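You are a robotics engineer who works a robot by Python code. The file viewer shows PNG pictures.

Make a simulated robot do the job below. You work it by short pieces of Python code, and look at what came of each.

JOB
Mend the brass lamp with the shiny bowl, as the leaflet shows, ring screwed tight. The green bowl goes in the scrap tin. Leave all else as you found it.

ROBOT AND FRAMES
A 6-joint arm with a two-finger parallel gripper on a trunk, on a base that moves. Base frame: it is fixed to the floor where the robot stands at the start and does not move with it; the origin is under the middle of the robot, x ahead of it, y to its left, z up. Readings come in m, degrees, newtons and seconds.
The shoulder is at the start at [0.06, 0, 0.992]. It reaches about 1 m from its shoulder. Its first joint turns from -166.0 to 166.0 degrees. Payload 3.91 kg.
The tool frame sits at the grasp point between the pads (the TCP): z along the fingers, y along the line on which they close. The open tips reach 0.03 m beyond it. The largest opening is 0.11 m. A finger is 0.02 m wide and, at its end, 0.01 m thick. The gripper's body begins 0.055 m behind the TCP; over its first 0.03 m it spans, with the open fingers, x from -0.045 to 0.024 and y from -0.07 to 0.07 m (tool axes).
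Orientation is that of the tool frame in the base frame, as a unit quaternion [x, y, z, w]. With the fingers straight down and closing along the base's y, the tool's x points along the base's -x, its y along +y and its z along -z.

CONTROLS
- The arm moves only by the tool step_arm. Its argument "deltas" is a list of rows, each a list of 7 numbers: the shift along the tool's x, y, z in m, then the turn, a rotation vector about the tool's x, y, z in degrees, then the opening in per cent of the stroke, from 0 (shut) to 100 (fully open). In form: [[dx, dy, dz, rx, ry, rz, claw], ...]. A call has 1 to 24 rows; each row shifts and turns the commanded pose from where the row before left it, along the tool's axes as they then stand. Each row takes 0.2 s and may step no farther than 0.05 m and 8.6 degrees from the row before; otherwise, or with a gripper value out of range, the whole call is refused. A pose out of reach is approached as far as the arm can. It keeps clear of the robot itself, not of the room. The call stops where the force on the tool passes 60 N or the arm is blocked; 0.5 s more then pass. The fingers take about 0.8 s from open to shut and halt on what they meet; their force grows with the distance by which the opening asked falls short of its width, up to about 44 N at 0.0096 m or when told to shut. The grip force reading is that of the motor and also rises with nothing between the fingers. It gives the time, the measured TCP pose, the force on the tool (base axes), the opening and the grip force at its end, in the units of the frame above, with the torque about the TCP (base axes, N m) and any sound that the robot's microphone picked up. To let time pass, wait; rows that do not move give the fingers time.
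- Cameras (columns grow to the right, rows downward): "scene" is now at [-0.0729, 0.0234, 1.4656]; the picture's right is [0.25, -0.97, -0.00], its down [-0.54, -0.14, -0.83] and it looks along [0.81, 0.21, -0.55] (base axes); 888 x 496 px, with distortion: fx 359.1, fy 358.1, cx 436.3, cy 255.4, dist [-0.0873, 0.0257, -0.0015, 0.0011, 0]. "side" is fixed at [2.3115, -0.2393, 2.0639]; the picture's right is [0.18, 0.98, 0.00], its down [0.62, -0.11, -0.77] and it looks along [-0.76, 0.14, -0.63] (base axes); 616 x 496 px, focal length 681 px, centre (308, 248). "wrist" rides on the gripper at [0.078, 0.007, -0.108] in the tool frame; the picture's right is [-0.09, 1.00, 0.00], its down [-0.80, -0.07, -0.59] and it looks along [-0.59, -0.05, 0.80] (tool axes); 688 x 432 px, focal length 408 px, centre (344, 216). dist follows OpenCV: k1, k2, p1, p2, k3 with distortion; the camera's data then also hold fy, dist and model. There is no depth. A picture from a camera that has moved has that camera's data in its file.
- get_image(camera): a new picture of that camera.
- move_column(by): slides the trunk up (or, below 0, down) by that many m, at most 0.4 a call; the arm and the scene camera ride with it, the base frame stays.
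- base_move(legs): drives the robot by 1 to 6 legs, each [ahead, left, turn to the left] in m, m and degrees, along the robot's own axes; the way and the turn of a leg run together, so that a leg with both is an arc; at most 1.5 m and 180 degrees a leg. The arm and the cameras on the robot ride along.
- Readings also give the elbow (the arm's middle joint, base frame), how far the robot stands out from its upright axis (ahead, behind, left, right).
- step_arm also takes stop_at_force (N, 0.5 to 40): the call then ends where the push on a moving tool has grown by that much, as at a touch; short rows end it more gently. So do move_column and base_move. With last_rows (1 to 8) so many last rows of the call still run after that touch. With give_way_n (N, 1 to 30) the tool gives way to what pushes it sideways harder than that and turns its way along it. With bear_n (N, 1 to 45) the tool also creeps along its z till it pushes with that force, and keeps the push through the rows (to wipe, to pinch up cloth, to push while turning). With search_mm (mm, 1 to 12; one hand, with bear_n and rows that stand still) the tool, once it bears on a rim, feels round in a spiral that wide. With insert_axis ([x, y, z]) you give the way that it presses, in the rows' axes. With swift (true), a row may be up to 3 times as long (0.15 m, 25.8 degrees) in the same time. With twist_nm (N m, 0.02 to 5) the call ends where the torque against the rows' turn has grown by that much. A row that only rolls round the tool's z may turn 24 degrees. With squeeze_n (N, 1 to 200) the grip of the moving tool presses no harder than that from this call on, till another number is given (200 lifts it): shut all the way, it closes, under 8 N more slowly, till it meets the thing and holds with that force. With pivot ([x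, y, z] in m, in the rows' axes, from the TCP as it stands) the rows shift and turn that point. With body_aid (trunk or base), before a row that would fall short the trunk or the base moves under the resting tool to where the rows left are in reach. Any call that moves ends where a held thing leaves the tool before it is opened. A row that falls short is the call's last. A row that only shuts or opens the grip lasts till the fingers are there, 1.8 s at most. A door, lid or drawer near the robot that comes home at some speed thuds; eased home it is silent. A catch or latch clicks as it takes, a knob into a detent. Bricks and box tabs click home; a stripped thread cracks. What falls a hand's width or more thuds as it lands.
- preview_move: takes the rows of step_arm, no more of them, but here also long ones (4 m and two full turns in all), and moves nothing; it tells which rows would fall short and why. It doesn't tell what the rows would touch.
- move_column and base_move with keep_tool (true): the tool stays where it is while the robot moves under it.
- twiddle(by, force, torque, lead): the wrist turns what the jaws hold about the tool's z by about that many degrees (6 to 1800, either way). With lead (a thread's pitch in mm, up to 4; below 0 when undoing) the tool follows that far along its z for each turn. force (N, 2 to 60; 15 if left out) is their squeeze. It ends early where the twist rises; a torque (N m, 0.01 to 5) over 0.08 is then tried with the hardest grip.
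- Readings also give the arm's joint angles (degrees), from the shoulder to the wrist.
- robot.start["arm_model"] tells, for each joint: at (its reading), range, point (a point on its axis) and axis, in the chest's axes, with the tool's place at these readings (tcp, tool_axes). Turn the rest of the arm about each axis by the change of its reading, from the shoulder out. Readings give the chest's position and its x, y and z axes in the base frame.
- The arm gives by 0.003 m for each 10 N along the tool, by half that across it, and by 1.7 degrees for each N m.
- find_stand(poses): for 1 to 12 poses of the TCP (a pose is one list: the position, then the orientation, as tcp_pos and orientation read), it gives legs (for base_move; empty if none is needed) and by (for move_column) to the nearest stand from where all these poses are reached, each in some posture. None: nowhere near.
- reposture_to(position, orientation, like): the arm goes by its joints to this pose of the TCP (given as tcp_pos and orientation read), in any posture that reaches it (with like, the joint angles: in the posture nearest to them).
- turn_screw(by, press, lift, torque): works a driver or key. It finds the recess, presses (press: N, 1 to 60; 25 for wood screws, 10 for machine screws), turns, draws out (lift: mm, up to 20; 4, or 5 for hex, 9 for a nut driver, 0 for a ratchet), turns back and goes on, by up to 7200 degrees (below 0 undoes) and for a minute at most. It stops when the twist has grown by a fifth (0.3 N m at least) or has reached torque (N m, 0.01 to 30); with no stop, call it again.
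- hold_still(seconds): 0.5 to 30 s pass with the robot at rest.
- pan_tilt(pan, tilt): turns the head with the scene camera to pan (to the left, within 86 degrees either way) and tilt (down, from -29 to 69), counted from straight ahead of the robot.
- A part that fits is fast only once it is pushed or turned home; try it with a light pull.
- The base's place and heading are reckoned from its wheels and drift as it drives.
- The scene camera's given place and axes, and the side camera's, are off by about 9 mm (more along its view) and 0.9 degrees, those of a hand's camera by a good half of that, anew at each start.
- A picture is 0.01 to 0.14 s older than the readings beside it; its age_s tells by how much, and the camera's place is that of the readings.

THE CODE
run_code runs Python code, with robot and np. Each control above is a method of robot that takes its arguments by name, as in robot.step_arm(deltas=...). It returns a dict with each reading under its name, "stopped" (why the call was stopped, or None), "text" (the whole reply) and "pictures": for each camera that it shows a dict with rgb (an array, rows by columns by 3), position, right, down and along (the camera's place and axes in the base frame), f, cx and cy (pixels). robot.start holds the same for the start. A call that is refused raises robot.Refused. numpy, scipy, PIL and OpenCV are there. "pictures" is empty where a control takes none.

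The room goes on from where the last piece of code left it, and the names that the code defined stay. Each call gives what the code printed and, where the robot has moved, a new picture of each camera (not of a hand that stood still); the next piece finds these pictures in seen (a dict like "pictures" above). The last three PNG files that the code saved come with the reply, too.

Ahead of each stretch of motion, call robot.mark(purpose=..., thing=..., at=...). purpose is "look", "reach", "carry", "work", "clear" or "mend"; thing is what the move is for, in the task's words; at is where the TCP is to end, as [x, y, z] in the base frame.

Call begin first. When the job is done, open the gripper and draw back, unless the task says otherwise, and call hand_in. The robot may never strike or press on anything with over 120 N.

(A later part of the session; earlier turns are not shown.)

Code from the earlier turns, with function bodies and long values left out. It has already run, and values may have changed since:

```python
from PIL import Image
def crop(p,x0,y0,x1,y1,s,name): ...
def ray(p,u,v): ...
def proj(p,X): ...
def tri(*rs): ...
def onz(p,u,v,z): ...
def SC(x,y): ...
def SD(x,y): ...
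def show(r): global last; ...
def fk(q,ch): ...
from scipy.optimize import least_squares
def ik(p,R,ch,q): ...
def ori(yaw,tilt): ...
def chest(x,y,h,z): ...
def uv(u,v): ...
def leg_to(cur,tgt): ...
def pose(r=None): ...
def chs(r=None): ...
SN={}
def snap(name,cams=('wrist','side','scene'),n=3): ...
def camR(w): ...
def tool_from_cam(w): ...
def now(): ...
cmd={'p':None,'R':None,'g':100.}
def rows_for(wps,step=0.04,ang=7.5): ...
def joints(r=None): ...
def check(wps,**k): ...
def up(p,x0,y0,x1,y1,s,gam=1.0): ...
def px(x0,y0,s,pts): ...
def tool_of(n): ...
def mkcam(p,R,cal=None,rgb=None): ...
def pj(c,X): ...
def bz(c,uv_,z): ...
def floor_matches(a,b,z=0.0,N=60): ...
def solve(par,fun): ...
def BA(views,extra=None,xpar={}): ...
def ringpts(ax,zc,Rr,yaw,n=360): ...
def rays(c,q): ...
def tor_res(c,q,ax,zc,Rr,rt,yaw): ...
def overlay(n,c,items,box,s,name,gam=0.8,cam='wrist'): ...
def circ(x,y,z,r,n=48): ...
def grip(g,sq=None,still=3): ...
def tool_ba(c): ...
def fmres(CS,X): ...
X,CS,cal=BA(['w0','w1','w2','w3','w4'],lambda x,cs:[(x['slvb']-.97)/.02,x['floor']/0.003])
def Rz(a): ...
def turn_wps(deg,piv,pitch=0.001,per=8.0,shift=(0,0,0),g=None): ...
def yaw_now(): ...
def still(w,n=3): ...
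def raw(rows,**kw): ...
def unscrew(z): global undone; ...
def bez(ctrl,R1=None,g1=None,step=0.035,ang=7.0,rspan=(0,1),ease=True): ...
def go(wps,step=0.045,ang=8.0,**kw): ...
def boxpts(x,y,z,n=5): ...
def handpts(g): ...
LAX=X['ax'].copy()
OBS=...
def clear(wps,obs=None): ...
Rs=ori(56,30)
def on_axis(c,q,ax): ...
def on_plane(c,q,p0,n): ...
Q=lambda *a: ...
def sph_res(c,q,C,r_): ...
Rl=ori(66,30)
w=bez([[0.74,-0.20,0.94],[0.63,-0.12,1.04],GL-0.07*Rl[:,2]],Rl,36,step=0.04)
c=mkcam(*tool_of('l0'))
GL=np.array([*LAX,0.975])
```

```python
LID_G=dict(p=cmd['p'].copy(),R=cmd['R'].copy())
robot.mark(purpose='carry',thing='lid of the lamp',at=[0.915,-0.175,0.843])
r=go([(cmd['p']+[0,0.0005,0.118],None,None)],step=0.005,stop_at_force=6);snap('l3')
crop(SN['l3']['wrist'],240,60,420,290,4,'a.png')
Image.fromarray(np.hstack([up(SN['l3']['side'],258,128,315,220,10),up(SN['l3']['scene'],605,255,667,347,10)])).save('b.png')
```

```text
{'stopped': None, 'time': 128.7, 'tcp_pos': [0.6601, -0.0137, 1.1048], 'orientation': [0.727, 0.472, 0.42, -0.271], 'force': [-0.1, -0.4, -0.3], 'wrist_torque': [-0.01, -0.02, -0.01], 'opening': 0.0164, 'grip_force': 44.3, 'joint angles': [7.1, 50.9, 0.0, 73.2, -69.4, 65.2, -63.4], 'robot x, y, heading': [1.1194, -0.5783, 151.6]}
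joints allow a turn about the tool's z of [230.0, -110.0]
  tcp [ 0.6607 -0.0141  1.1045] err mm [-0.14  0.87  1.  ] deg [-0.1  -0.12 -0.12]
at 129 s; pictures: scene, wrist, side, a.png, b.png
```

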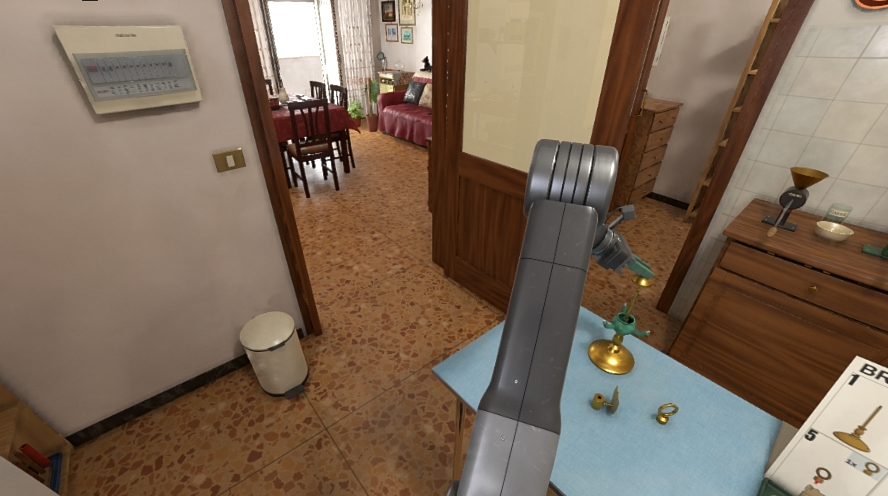

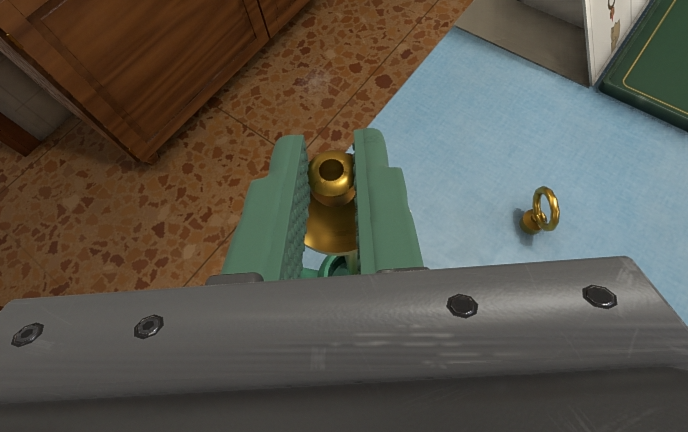

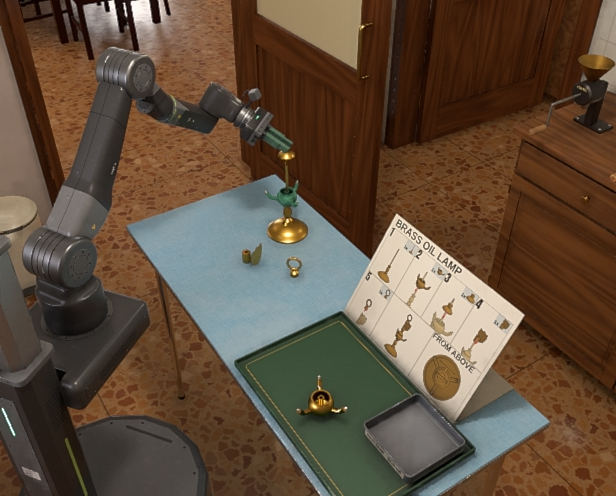

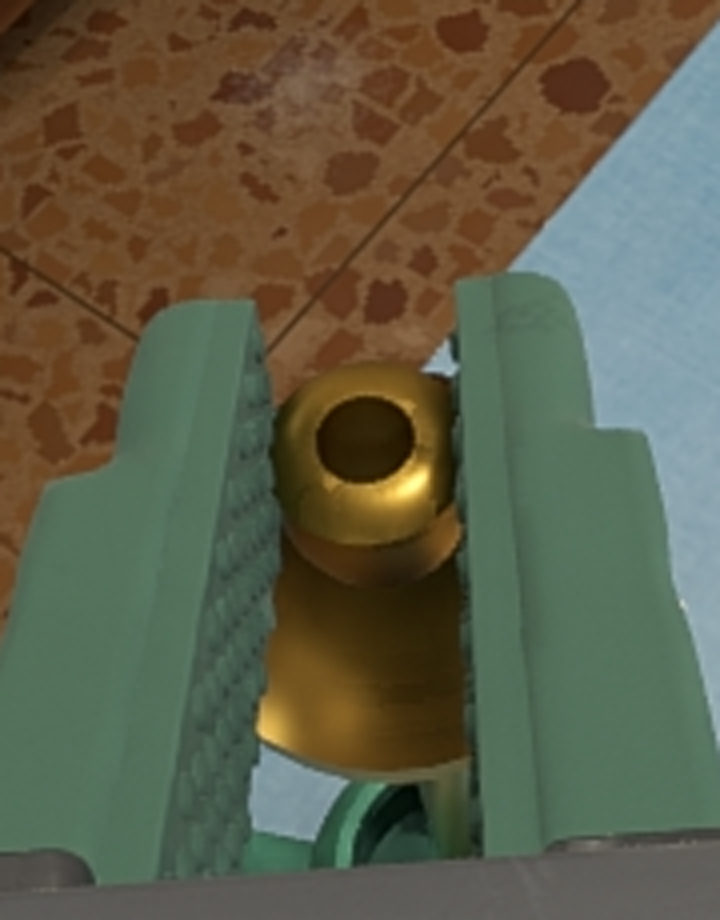

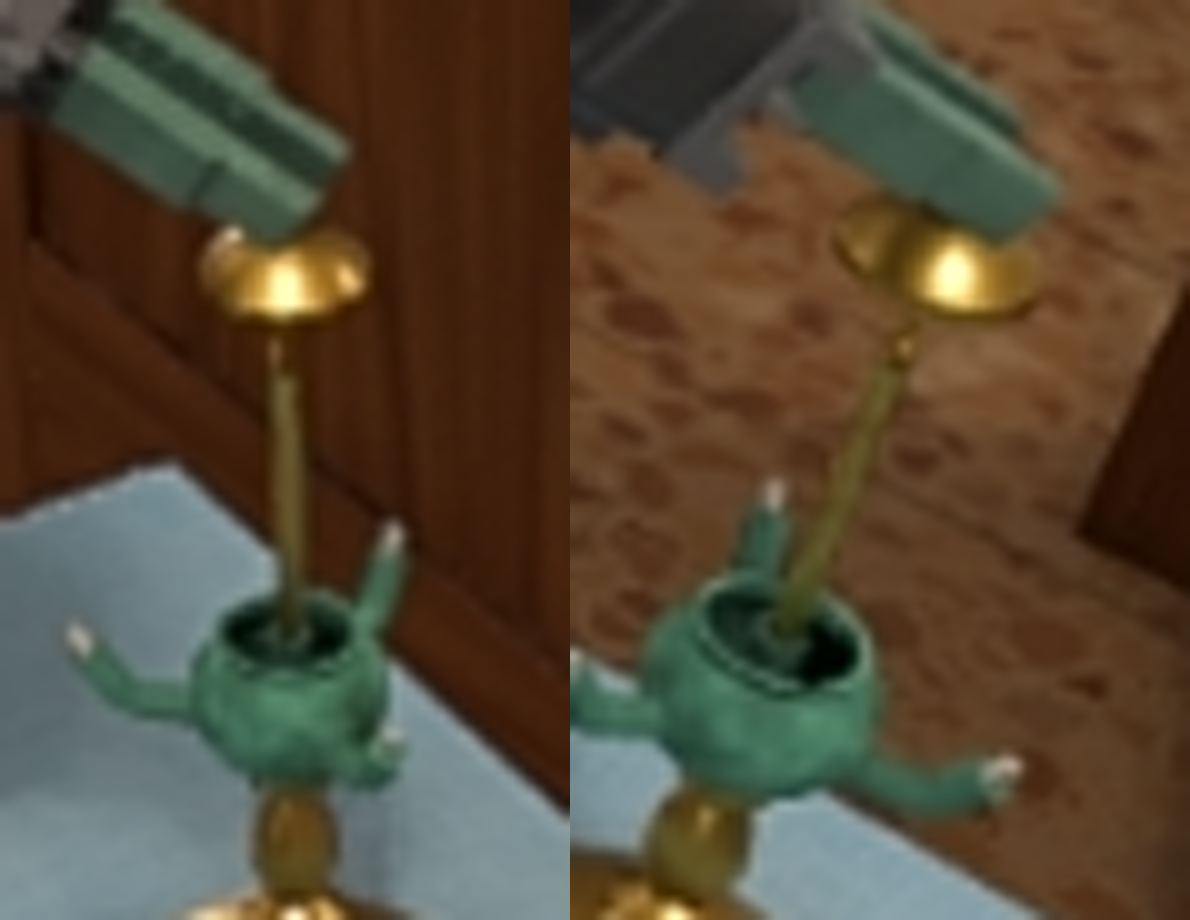

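```python
w=bez([[0.74,-0.06,1.13],[0.915,-0.175,1.06],[0.915,-0.175,0.95],[0.915,-0.175,0.854]],step=0.04);check(w);res=clear(w)
assert res['shieldP']>0.03
go(w);snap('l4')
r=go([([0.915,-0.175,0.835],None,None)],step=0.0015,stop_at_force=2.5);snap('l5')
```

```text
15 rows; min [   7.   36.   77. -121.   56.  -61.    0.] max [ 21.  66. 129. -70.  66.  12.   0.] maxstep [2. 6. 7. 7. 2. 9. 0.]
{'foot': 0.194, 'rod': 0.031, 'bowl': 0.124, 'ring': 0.124, 'shieldP': 0.045, 'table': 0.029}
{'stopped': None, 'time': 132.1, 'tcp_pos': [0.9155, -0.1734, 0.8542], 'orientation': [0.727, 0.471, 0.42, -0.271], 'force': [0.3, -0.2, -0.5], 'wrist_torque': [-0.04, 0.04, 0.01], 'opening': 0.0164, 'grip_force': 44.3, 'joint angles': [20.4, 66.1, 0.0, 125.5, -119.9, 65.4, 11.6], 'robot x, y, heading': [1.1194, -0.5783, 151.6]}
joints allow a turn about the tool's z of [160.0, -180.0]
  tcp [ 0.9163 -0.1748  0.8542] err mm [1.26 0.17 0.25] deg [-0.1  -0.15 -0.01]
{'stopped': "stopped in row 12: the force on the tool changed by as much as was asked; the commanded pose now lies on the row's line, as far along as the tool got", 'time': 135.1, 'tcp_pos': [0.916, -0.1755, 0.8405], 'orientation': [0.727, 0.471, 0.42, -0.271], 'force': [0.6, -0.1, -0.6], 'wrist_torque': [0.04, -0.02, 0.02], 'opening': 0.0164, 'grip_force': 44.1, 'joint angles': [20.4, 68.5, 0.0, 124.5, -120.4, 66.1, 12.9], 'robot x, y, heading': [1.1194, -0.5783, 151.6]}
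joints allow a turn about the tool's z of [160.0, -180.0]
stopped in row 12 the force on the tool changed by as much as was asked; the commanded pose now lies on the row's line, as far along as the tool got
  tcp [ 0.916  -0.1759  0.8405] err mm [ 1.   -0.93  0.  ] deg [-0.14 -0.05 -0.1 ]
at 135 s; pictures: scene, wrist, side
```

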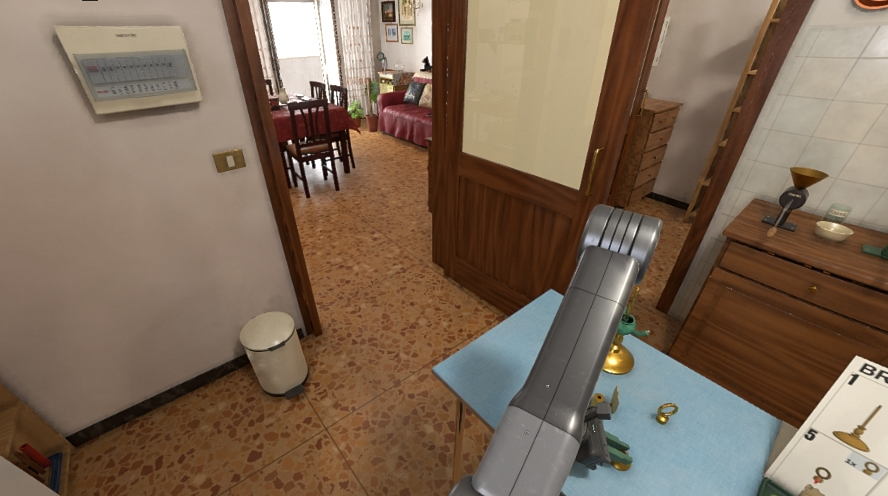

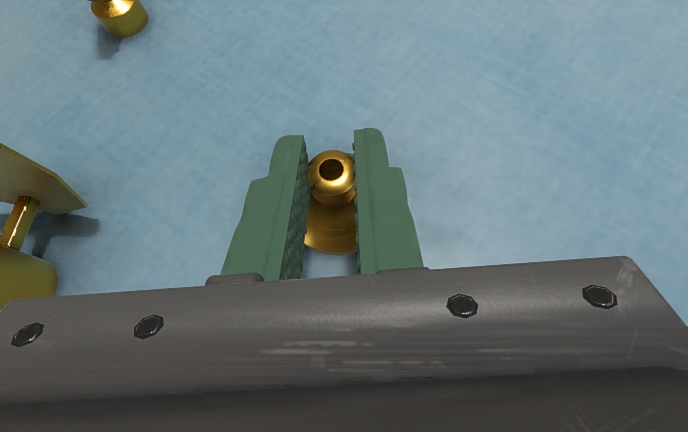

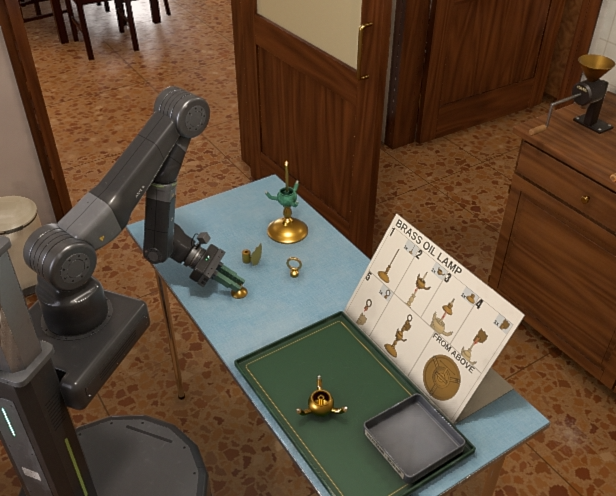

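```python
LID_PARK=dict(p=cmd['p'].copy(),R=cmd['R'].copy())
robot.mark(purpose='clear',thing='lid of the lamp',at=[0.905,-0.195,0.87])
grip(28,still=1);snap('l6')
Rb=ori(82.7,30);GB=np.array([*LAX,0.9255])
robot.mark(purpose='reach',thing='green bowl',at=list(map(float,GB-0.02*Rb[:,2])))
w=bez([[0.90,-0.21,0.96],[0.68,-0.20,1.03],GB-0.08*Rb[:,2]],Rb,72,step=0.04);check(w);res=clear(w)
assert res['shieldP']>0.03
go(w);snap('b0');OBS['lidP']=(0.923,-0.159,0.024,0.831)
c=mkcam(*tool_of('b0'))
overlay('b0',c,[circ(*LAX,0.947,.02),circ(*LAX,0.926,.029)],(220,40,460,290),5,'a.png')
Image.fromarray(np.hstack([up(SN[n]['wrist'],270,110,400,280,4,.8) for n in ['l5','l6']])).save('b.png')
```

```text
{'stopped': None, 'time': 135.8, 'tcp_pos': [0.9147, -0.1742, 0.8408], 'orientation': [0.727, 0.472, 0.419, -0.271], 'force': [0.4, -0.6, -0.4], 'wrist_torque': [0.03, 0.0, -0.01], 'opening': 0.0309, 'grip_force': 0.1, 'joint angles': [20.6, 68.4, 0.0, 124.5, -120.5, 66.0, 12.8], 'robot x, y, heading': [1.1194, -0.5783, 151.6]}
mean force [0.18, 0.0, -0.05]
joints allow a turn about the tool's z of [160.0, -180.0]
13 rows; min [   1.   47.   93. -120.   50.  -36.    0.] max [ 20.  66. 128. -92.  66.  12.   0.] maxstep [4. 4. 5. 5. 2. 7. 0.]
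{'foot': 0.112, 'rod': 0.043, 'bowl': 0.0, 'ring': 0.116, 'shieldP': 0.037, 'table': 0.023}
{'stopped': None, 'time': 138.9, 'tcp_pos': [0.659, -0.0631, 0.965], 'orientation': [0.65, 0.573, 0.376, -0.33], 'force': [0.2, -0.4, -1.4], 'wrist_torque': [0.01, 0.03, -0.01], 'opening': 0.0784, 'grip_force': 0.0, 'joint angles': [7.8, 56.7, 0.0, 92.4, -97.4, 50.0, -36.2], 'robot x, y, heading': [1.1194, -0.5783, 151.6]}
joints allow a turn about the tool's z of [200.0, -130.0]
  tcp [ 0.659  -0.0646  0.9645] err mm [-0.46  2.97 -0.98] deg [-0.12 -0.15  0.01]
at 139 s; pictures: scene, wrist, side, a.png, b.png
```

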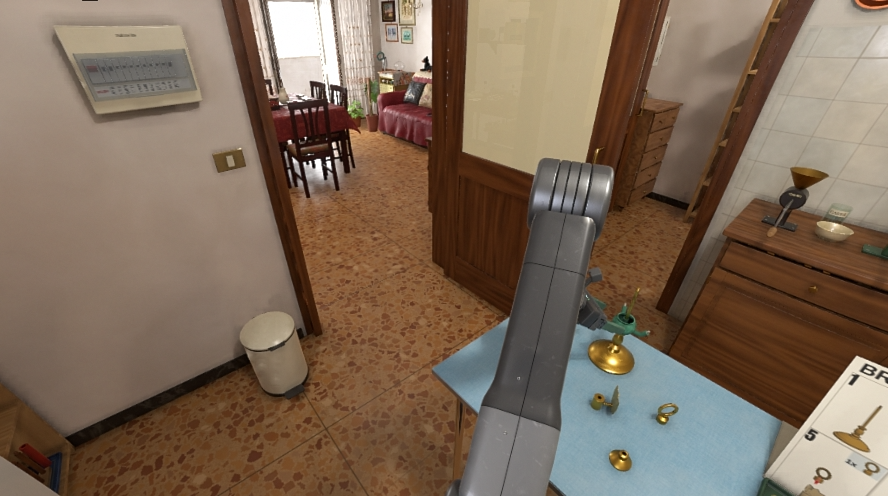

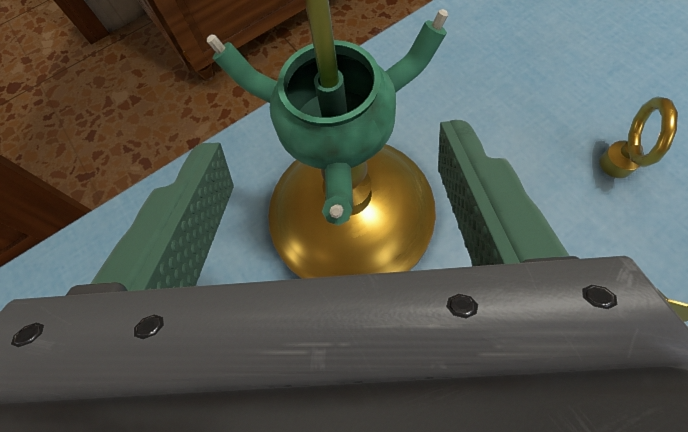

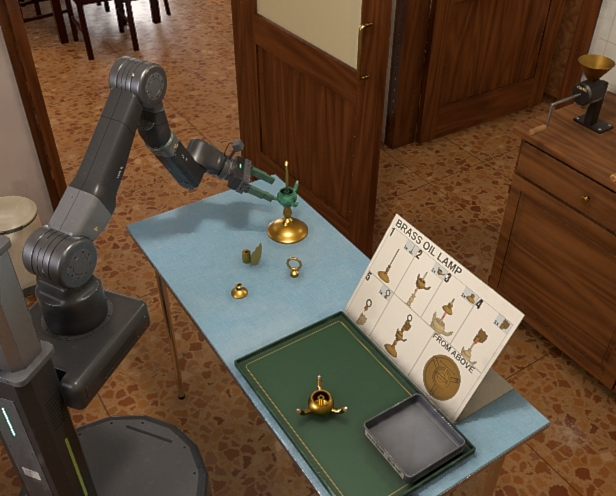

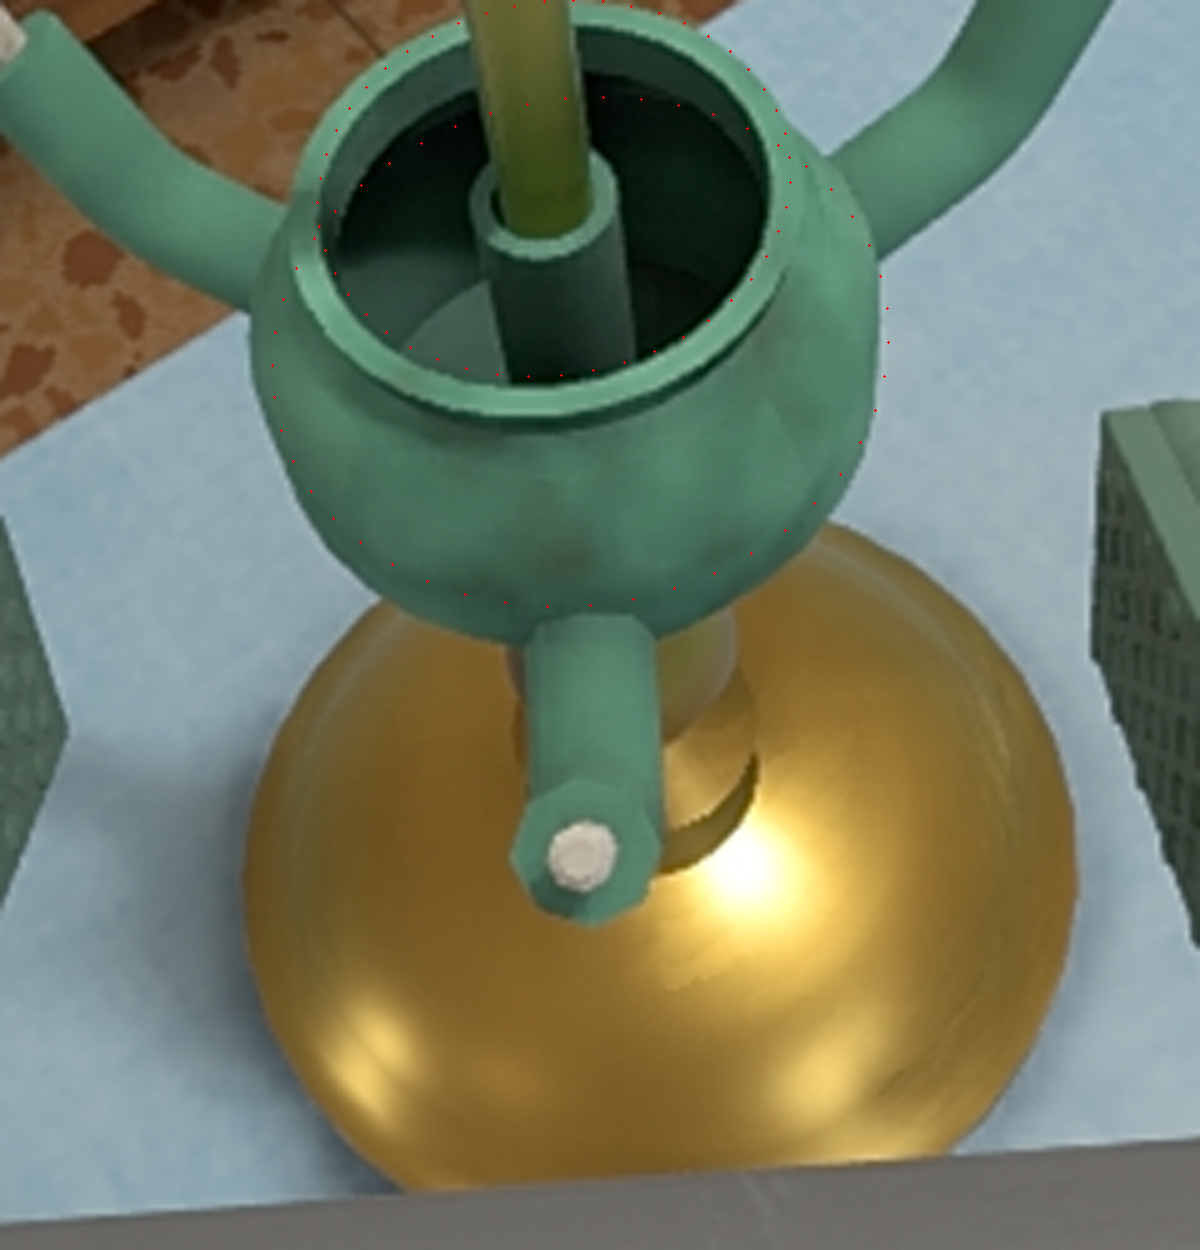

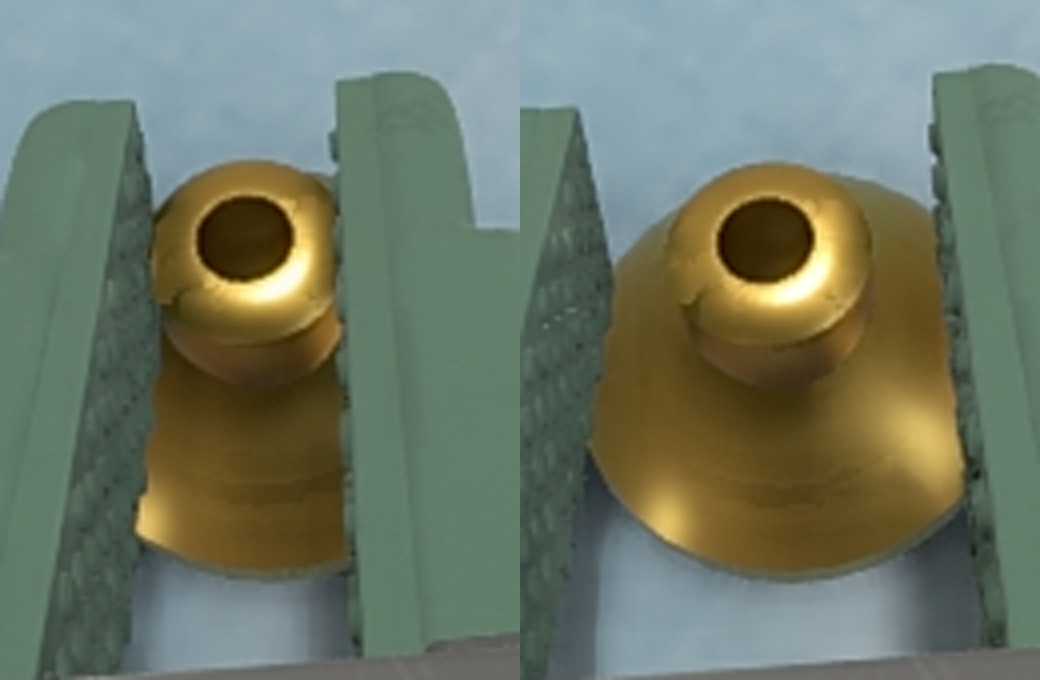

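```python
def fitcirc(c,q,z):
    Xp=bz(c,q,z)[0][:,:2];s=least_squares(lambda a:np.linalg.norm(Xp-a[:2],axis=1)-a[2],[*Xp.mean(0),0.02]);return s.x,np.abs(s.fun).max()
Q=lambda *a:px(220,40,5,a)
rim=fitcirc(c,Q((290,230),(335,345),(430,402),(540,418),(650,395),(760,310),(798,195),(750,70),(610,5),(400,48),(320,125)),0.947);print('rim',rim)
print('tube',fitcirc(c,Q((470,205),(490,245),(545,264),(600,235),(620,195)),0.945))
print('foot',fitcirc(c,Q((244,880),(290,690),(290,1070),(400,1185),(1078,870),(1030,690),(900,565),(1030,1070)),0.804))
for z in (0.928,0.922,0.917): print('belly',z,fitcirc(c,Q((250,340),(262,410),(315,535),(400,603),(500,640),(720,610),(830,520),(868,430),(880,290)),z))
dxy=rim[0][:2]-LAX;print(dxy)
GB=np.array([*(LAX+0.7*dxy),0.924])+[0.0003,-0.0012,0]
go([(GB-0.04*Rb[:,2],None,68,0.03),(GB-0.020*Rb[:,2],None,64,0.012)]);snap('b1')
grip(0,200);snap('b2')
Image.fromarray(np.hstack([up(SN[n]['wrist'],200,30,470,290,3,.8) for n in ['b1','b2']])).save('a.png')
```

```text
rim (array([ 0.6671, -0.0009,  0.0218]), np.float64(0.0004342088908538544))
tube (array([0.6673, 0.0007, 0.0064]), np.float64(0.00022455815023715575))
foot (array([0.6675, 0.0017, 0.0624]), np.float64(0.0015291700212952675))
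belly 0.928 (array([ 0.667 , -0.0029,  0.0294]), np.float64(0.0010628860336939217))
belly 0.922 (array([0.6671, 0.0017, 0.0305]), np.float64(0.0011043716705068547))
belly 0.917 (array([0.6673, 0.0056, 0.0315]), np.float64(0.001138943174350808))
[-0.0011 -0.002 ]
{'stopped': None, 'time': 140.5, 'tcp_pos': [0.6656, -0.0178, 0.9329], 'orientation': [0.651, 0.571, 0.375, -0.33], 'force': [1.3, 0.1, 0.7], 'wrist_torque': [0.0, -0.04, 0.02], 'opening': 0.0699, 'grip_force': 0.0, 'joint angles': [12.7, 61.8, 0.0, 87.3, -102.0, 47.5, -35.2], 'robot x, y, heading': [1.1194, -0.5783, 151.6]}
joints allow a turn about the tool's z of [200.0, -130.0]
  tcp [ 0.6661 -0.0184  0.9322] err mm [ 0.54  0.25 -1.76] deg [-0.18  0.17 -0.15]
{'stopped': None, 'time': 141.5, 'tcp_pos': [0.6653, -0.0178, 0.9329], 'orientation': [0.651, 0.572, 0.375, -0.33], 'force': [-1.0, 0.6, 0.6], 'wrist_torque': [0.06, 0.0, 0.02], 'opening': 0.0571, 'grip_force': 43.9, 'joint angles': [12.7, 61.8, 0.0, 87.3, -102.0, 47.5, -35.3], 'robot x, y, heading': [1.1194, -0.5783, 151.6]}
mean force [-0.65, 0.73, 0.14]
joints allow a turn about the tool's z of [200.0, -130.0]
at 142 s; pictures: scene, wrist, side, a.png
```

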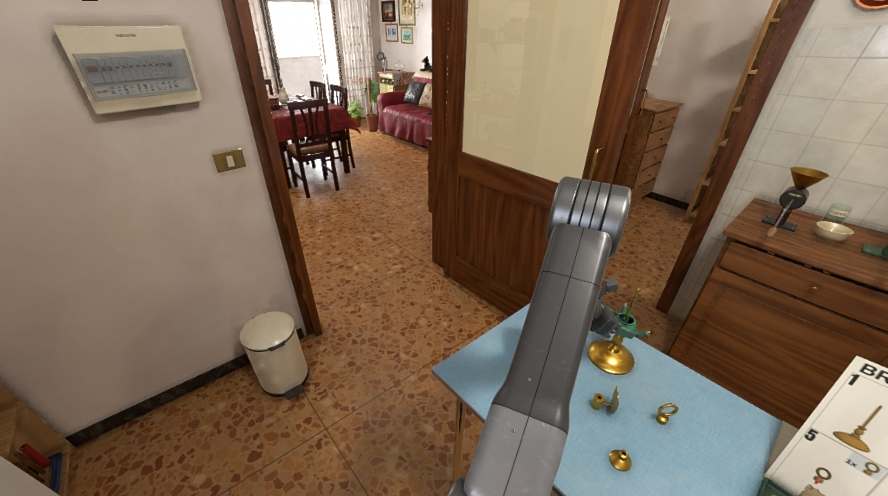

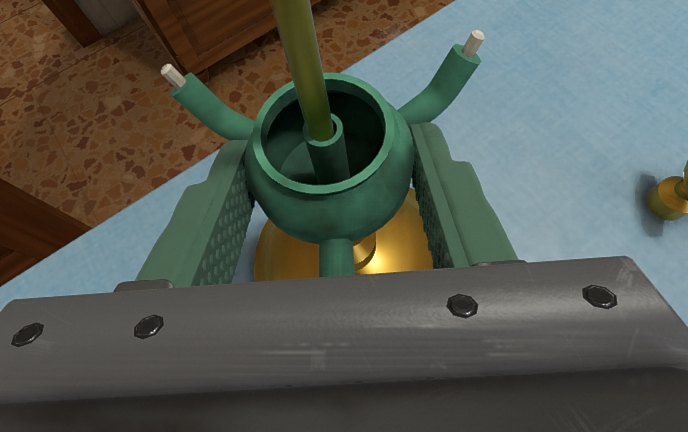

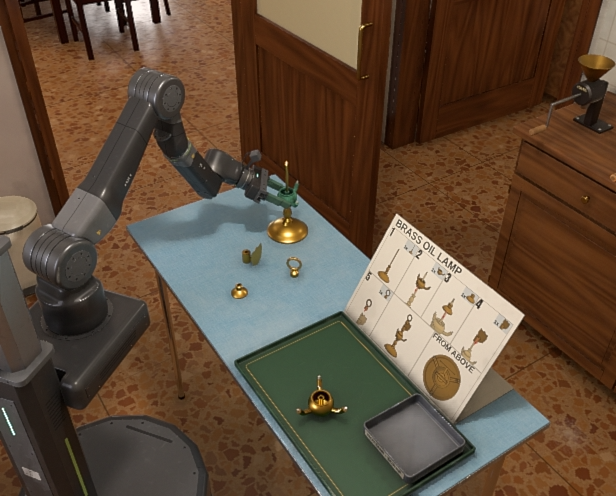

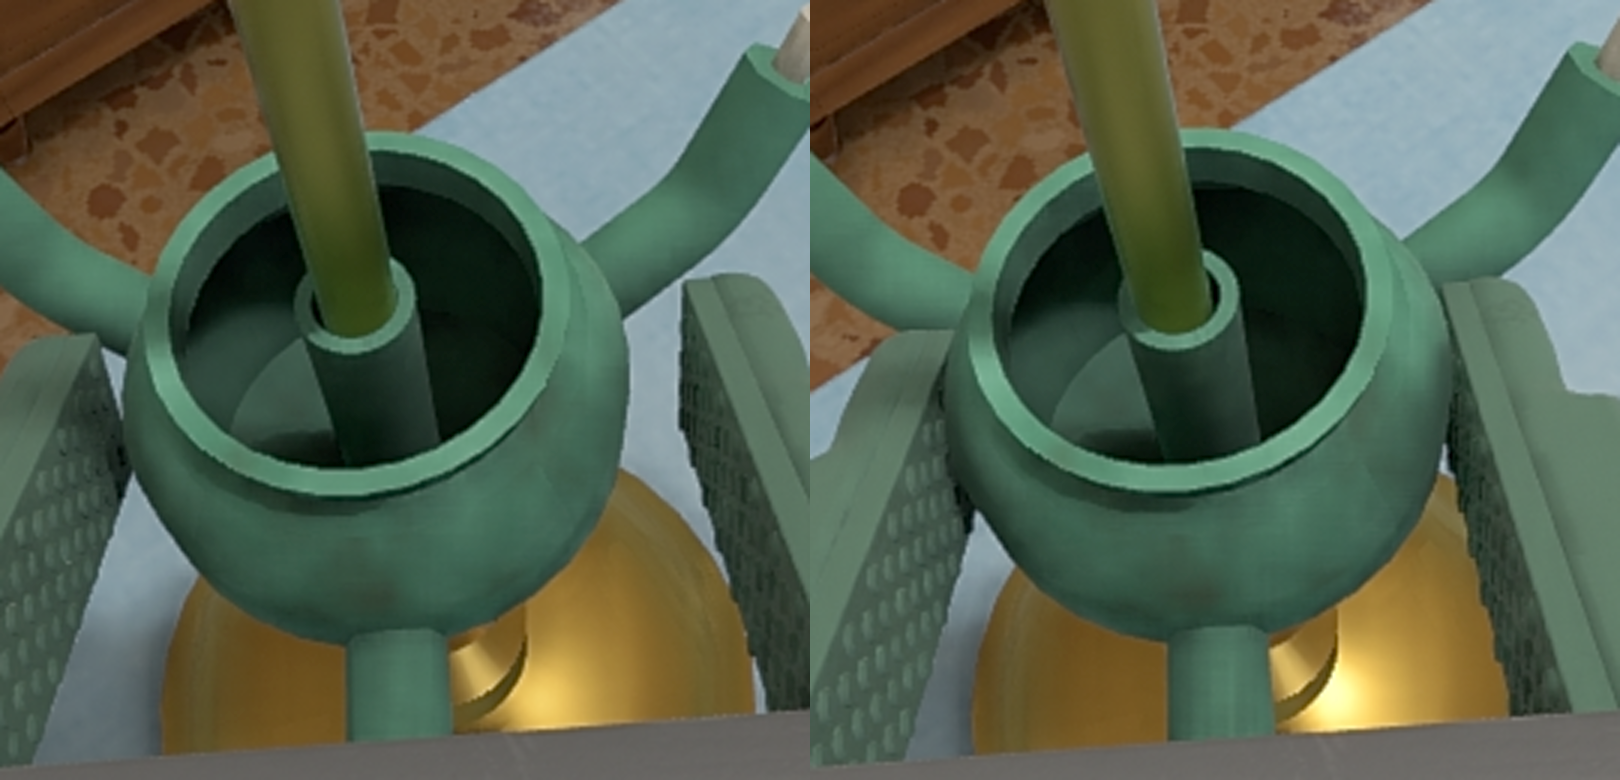

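```python
BOWL_G=dict(p=cmd['p'].copy(),R=cmd['R'].copy())
robot.mark(purpose='carry',thing='green bowl',at=[1.44,0.17,0.85])
r=go([(cmd['p']+[-0.0004,0.0002,0.005],None,None),(cmd['p']+[-0.0004,0.0002,0.168],None,None)],step=0.0051,stop_at_force=7);snap('b3')
crop(SN['b3']['wrist'],200,30,470,290,4,'a.png')
Image.fromarray(np.hstack([up(SN['b3']['side'],258,128,315,220,10),up(SN['b3']['scene'],605,255,672,347,10)])).save('b.png')
```

```text
{'stopped': None, 'time': 149.0, 'tcp_pos': [0.6655, -0.0172, 1.0995], 'orientation': [0.65, 0.571, 0.377, -0.331], 'force': [-0.4, 0.5, -2.5], 'wrist_torque': [-0.02, 0.0, 0.0], 'opening': 0.0571, 'grip_force': 43.9, 'joint angles': [10.5, 45.6, 0.0, 85.3, -83.8, 48.2, -60.0], 'robot x, y, heading': [1.1194, -0.5783, 151.6]}
joints allow a turn about the tool's z of [230.0, -110.0]
  tcp [ 0.6656 -0.0172  1.0995] err mm [ 0.47  1.23 -2.46] deg [ 0.04 -0.09 -0.04]
at 149 s; pictures: scene, wrist, side, a.png, b.png
```

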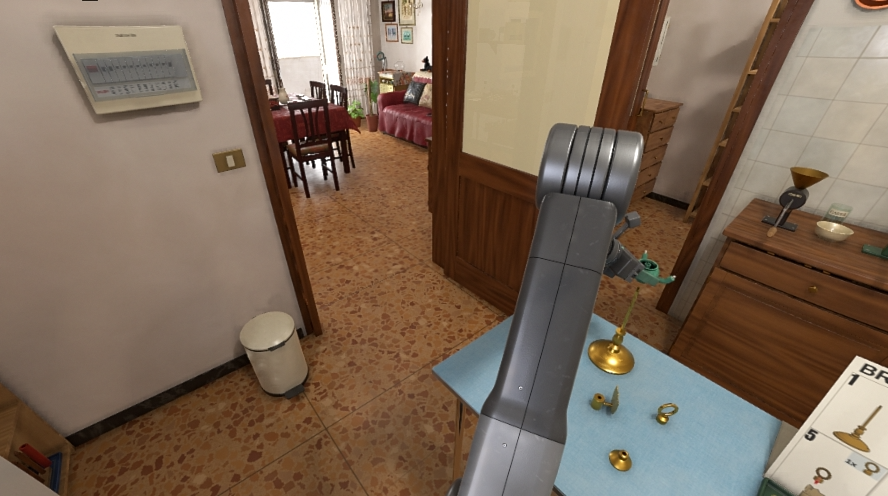

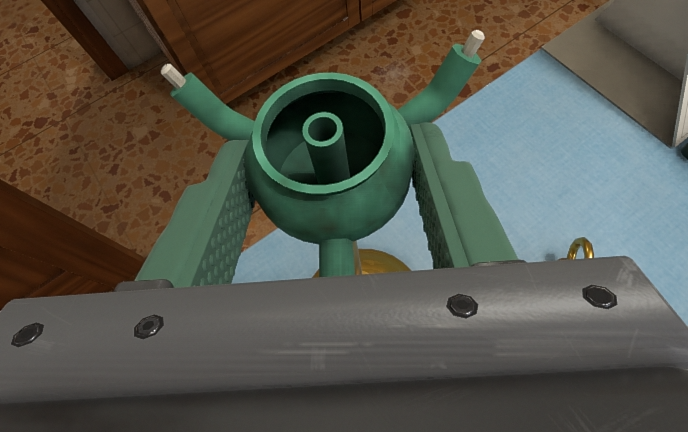

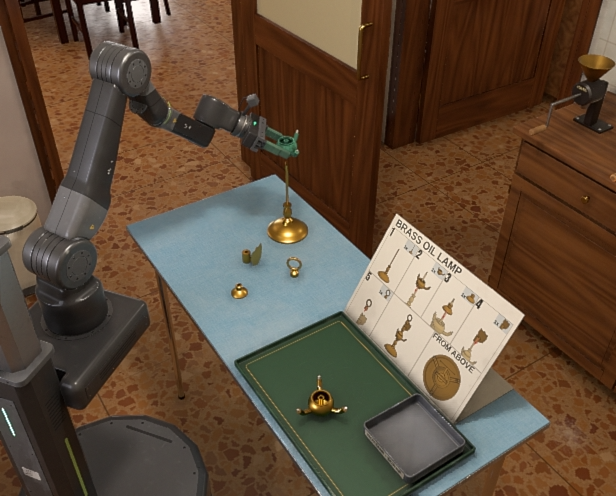

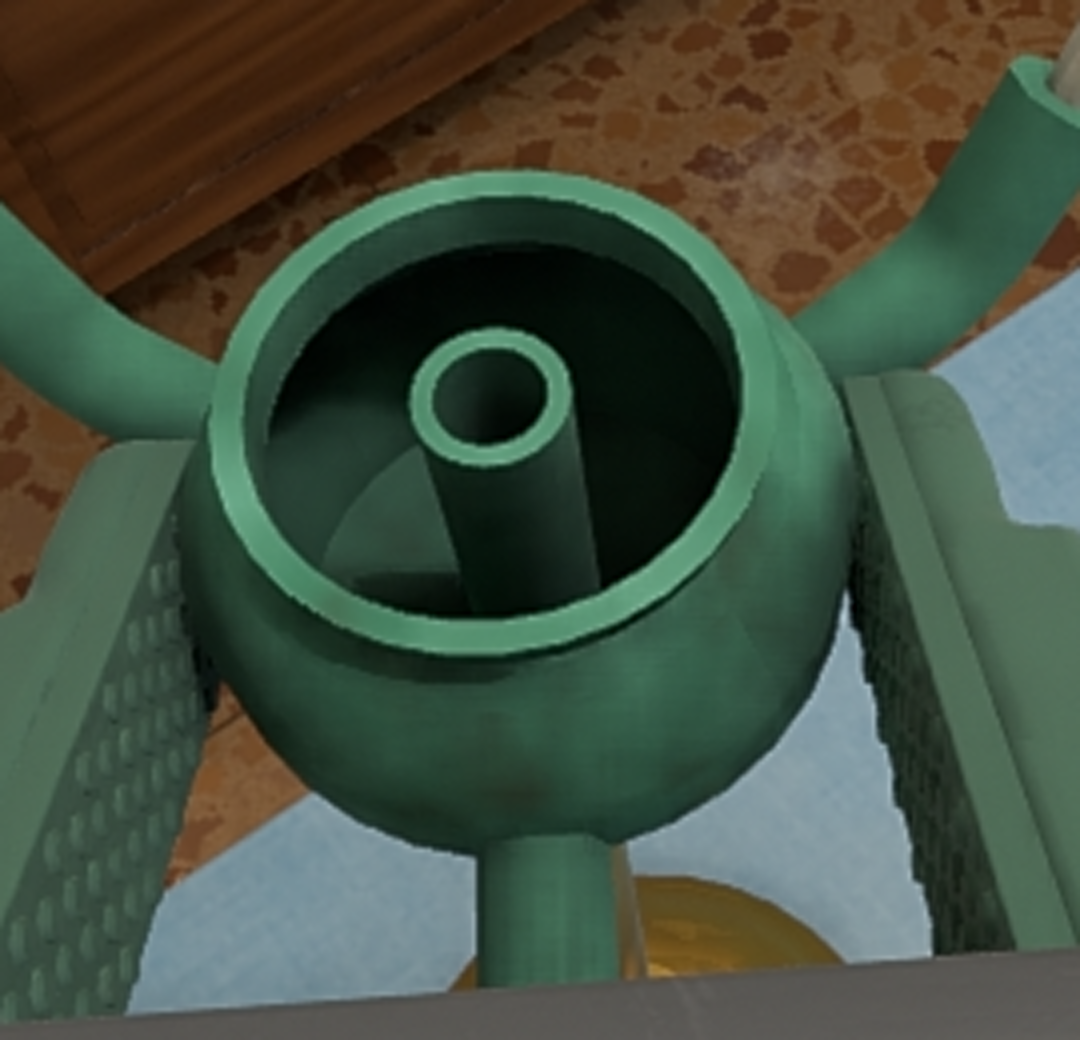

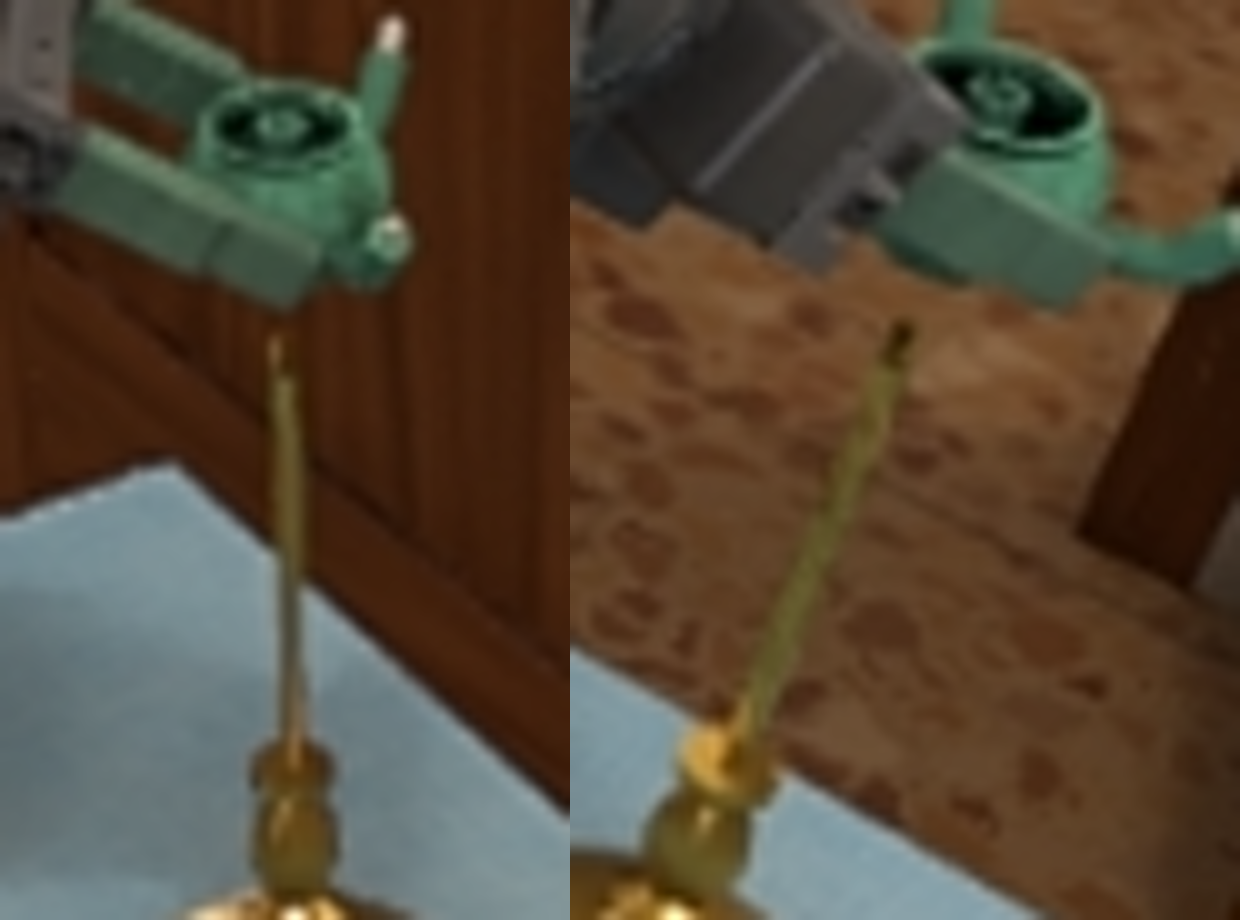

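```python
robot.mark(purpose='look',thing='scrap tin and leaflet',at=list(map(float,cmd['p'])))
r=robot.pan_tilt(pan=-58,tilt=42);show(r);snap('h0',n=5)
crop(SN['h0']['scene'],370,120,650,360,5,'a.png')
crop(SN['h0']['side'],215,120,365,320,6,'b.png')
crop(SN['h0']['scene'],150,130,370,400,5,'c.png')
```

```text
{'stopped': None, 'time': 150.8, 'tcp_pos': [0.6655, -0.0171, 1.0994], 'orientation': [0.65, 0.571, 0.377, -0.331], 'force': [-0.7, 0.8, -1.1], 'wrist_torque': [0.01, 0.0, 0.01], 'opening': 0.0571, 'grip_force': 43.6, 'joint angles': [10.5, 45.6, 0.0, 85.3, -83.8, 48.2, -59.9], 'robot x, y, heading': [1.1194, -0.5783, 151.6]}
at 151 s; pictures: scene, wrist, side, a.png, b.png, c.png
```

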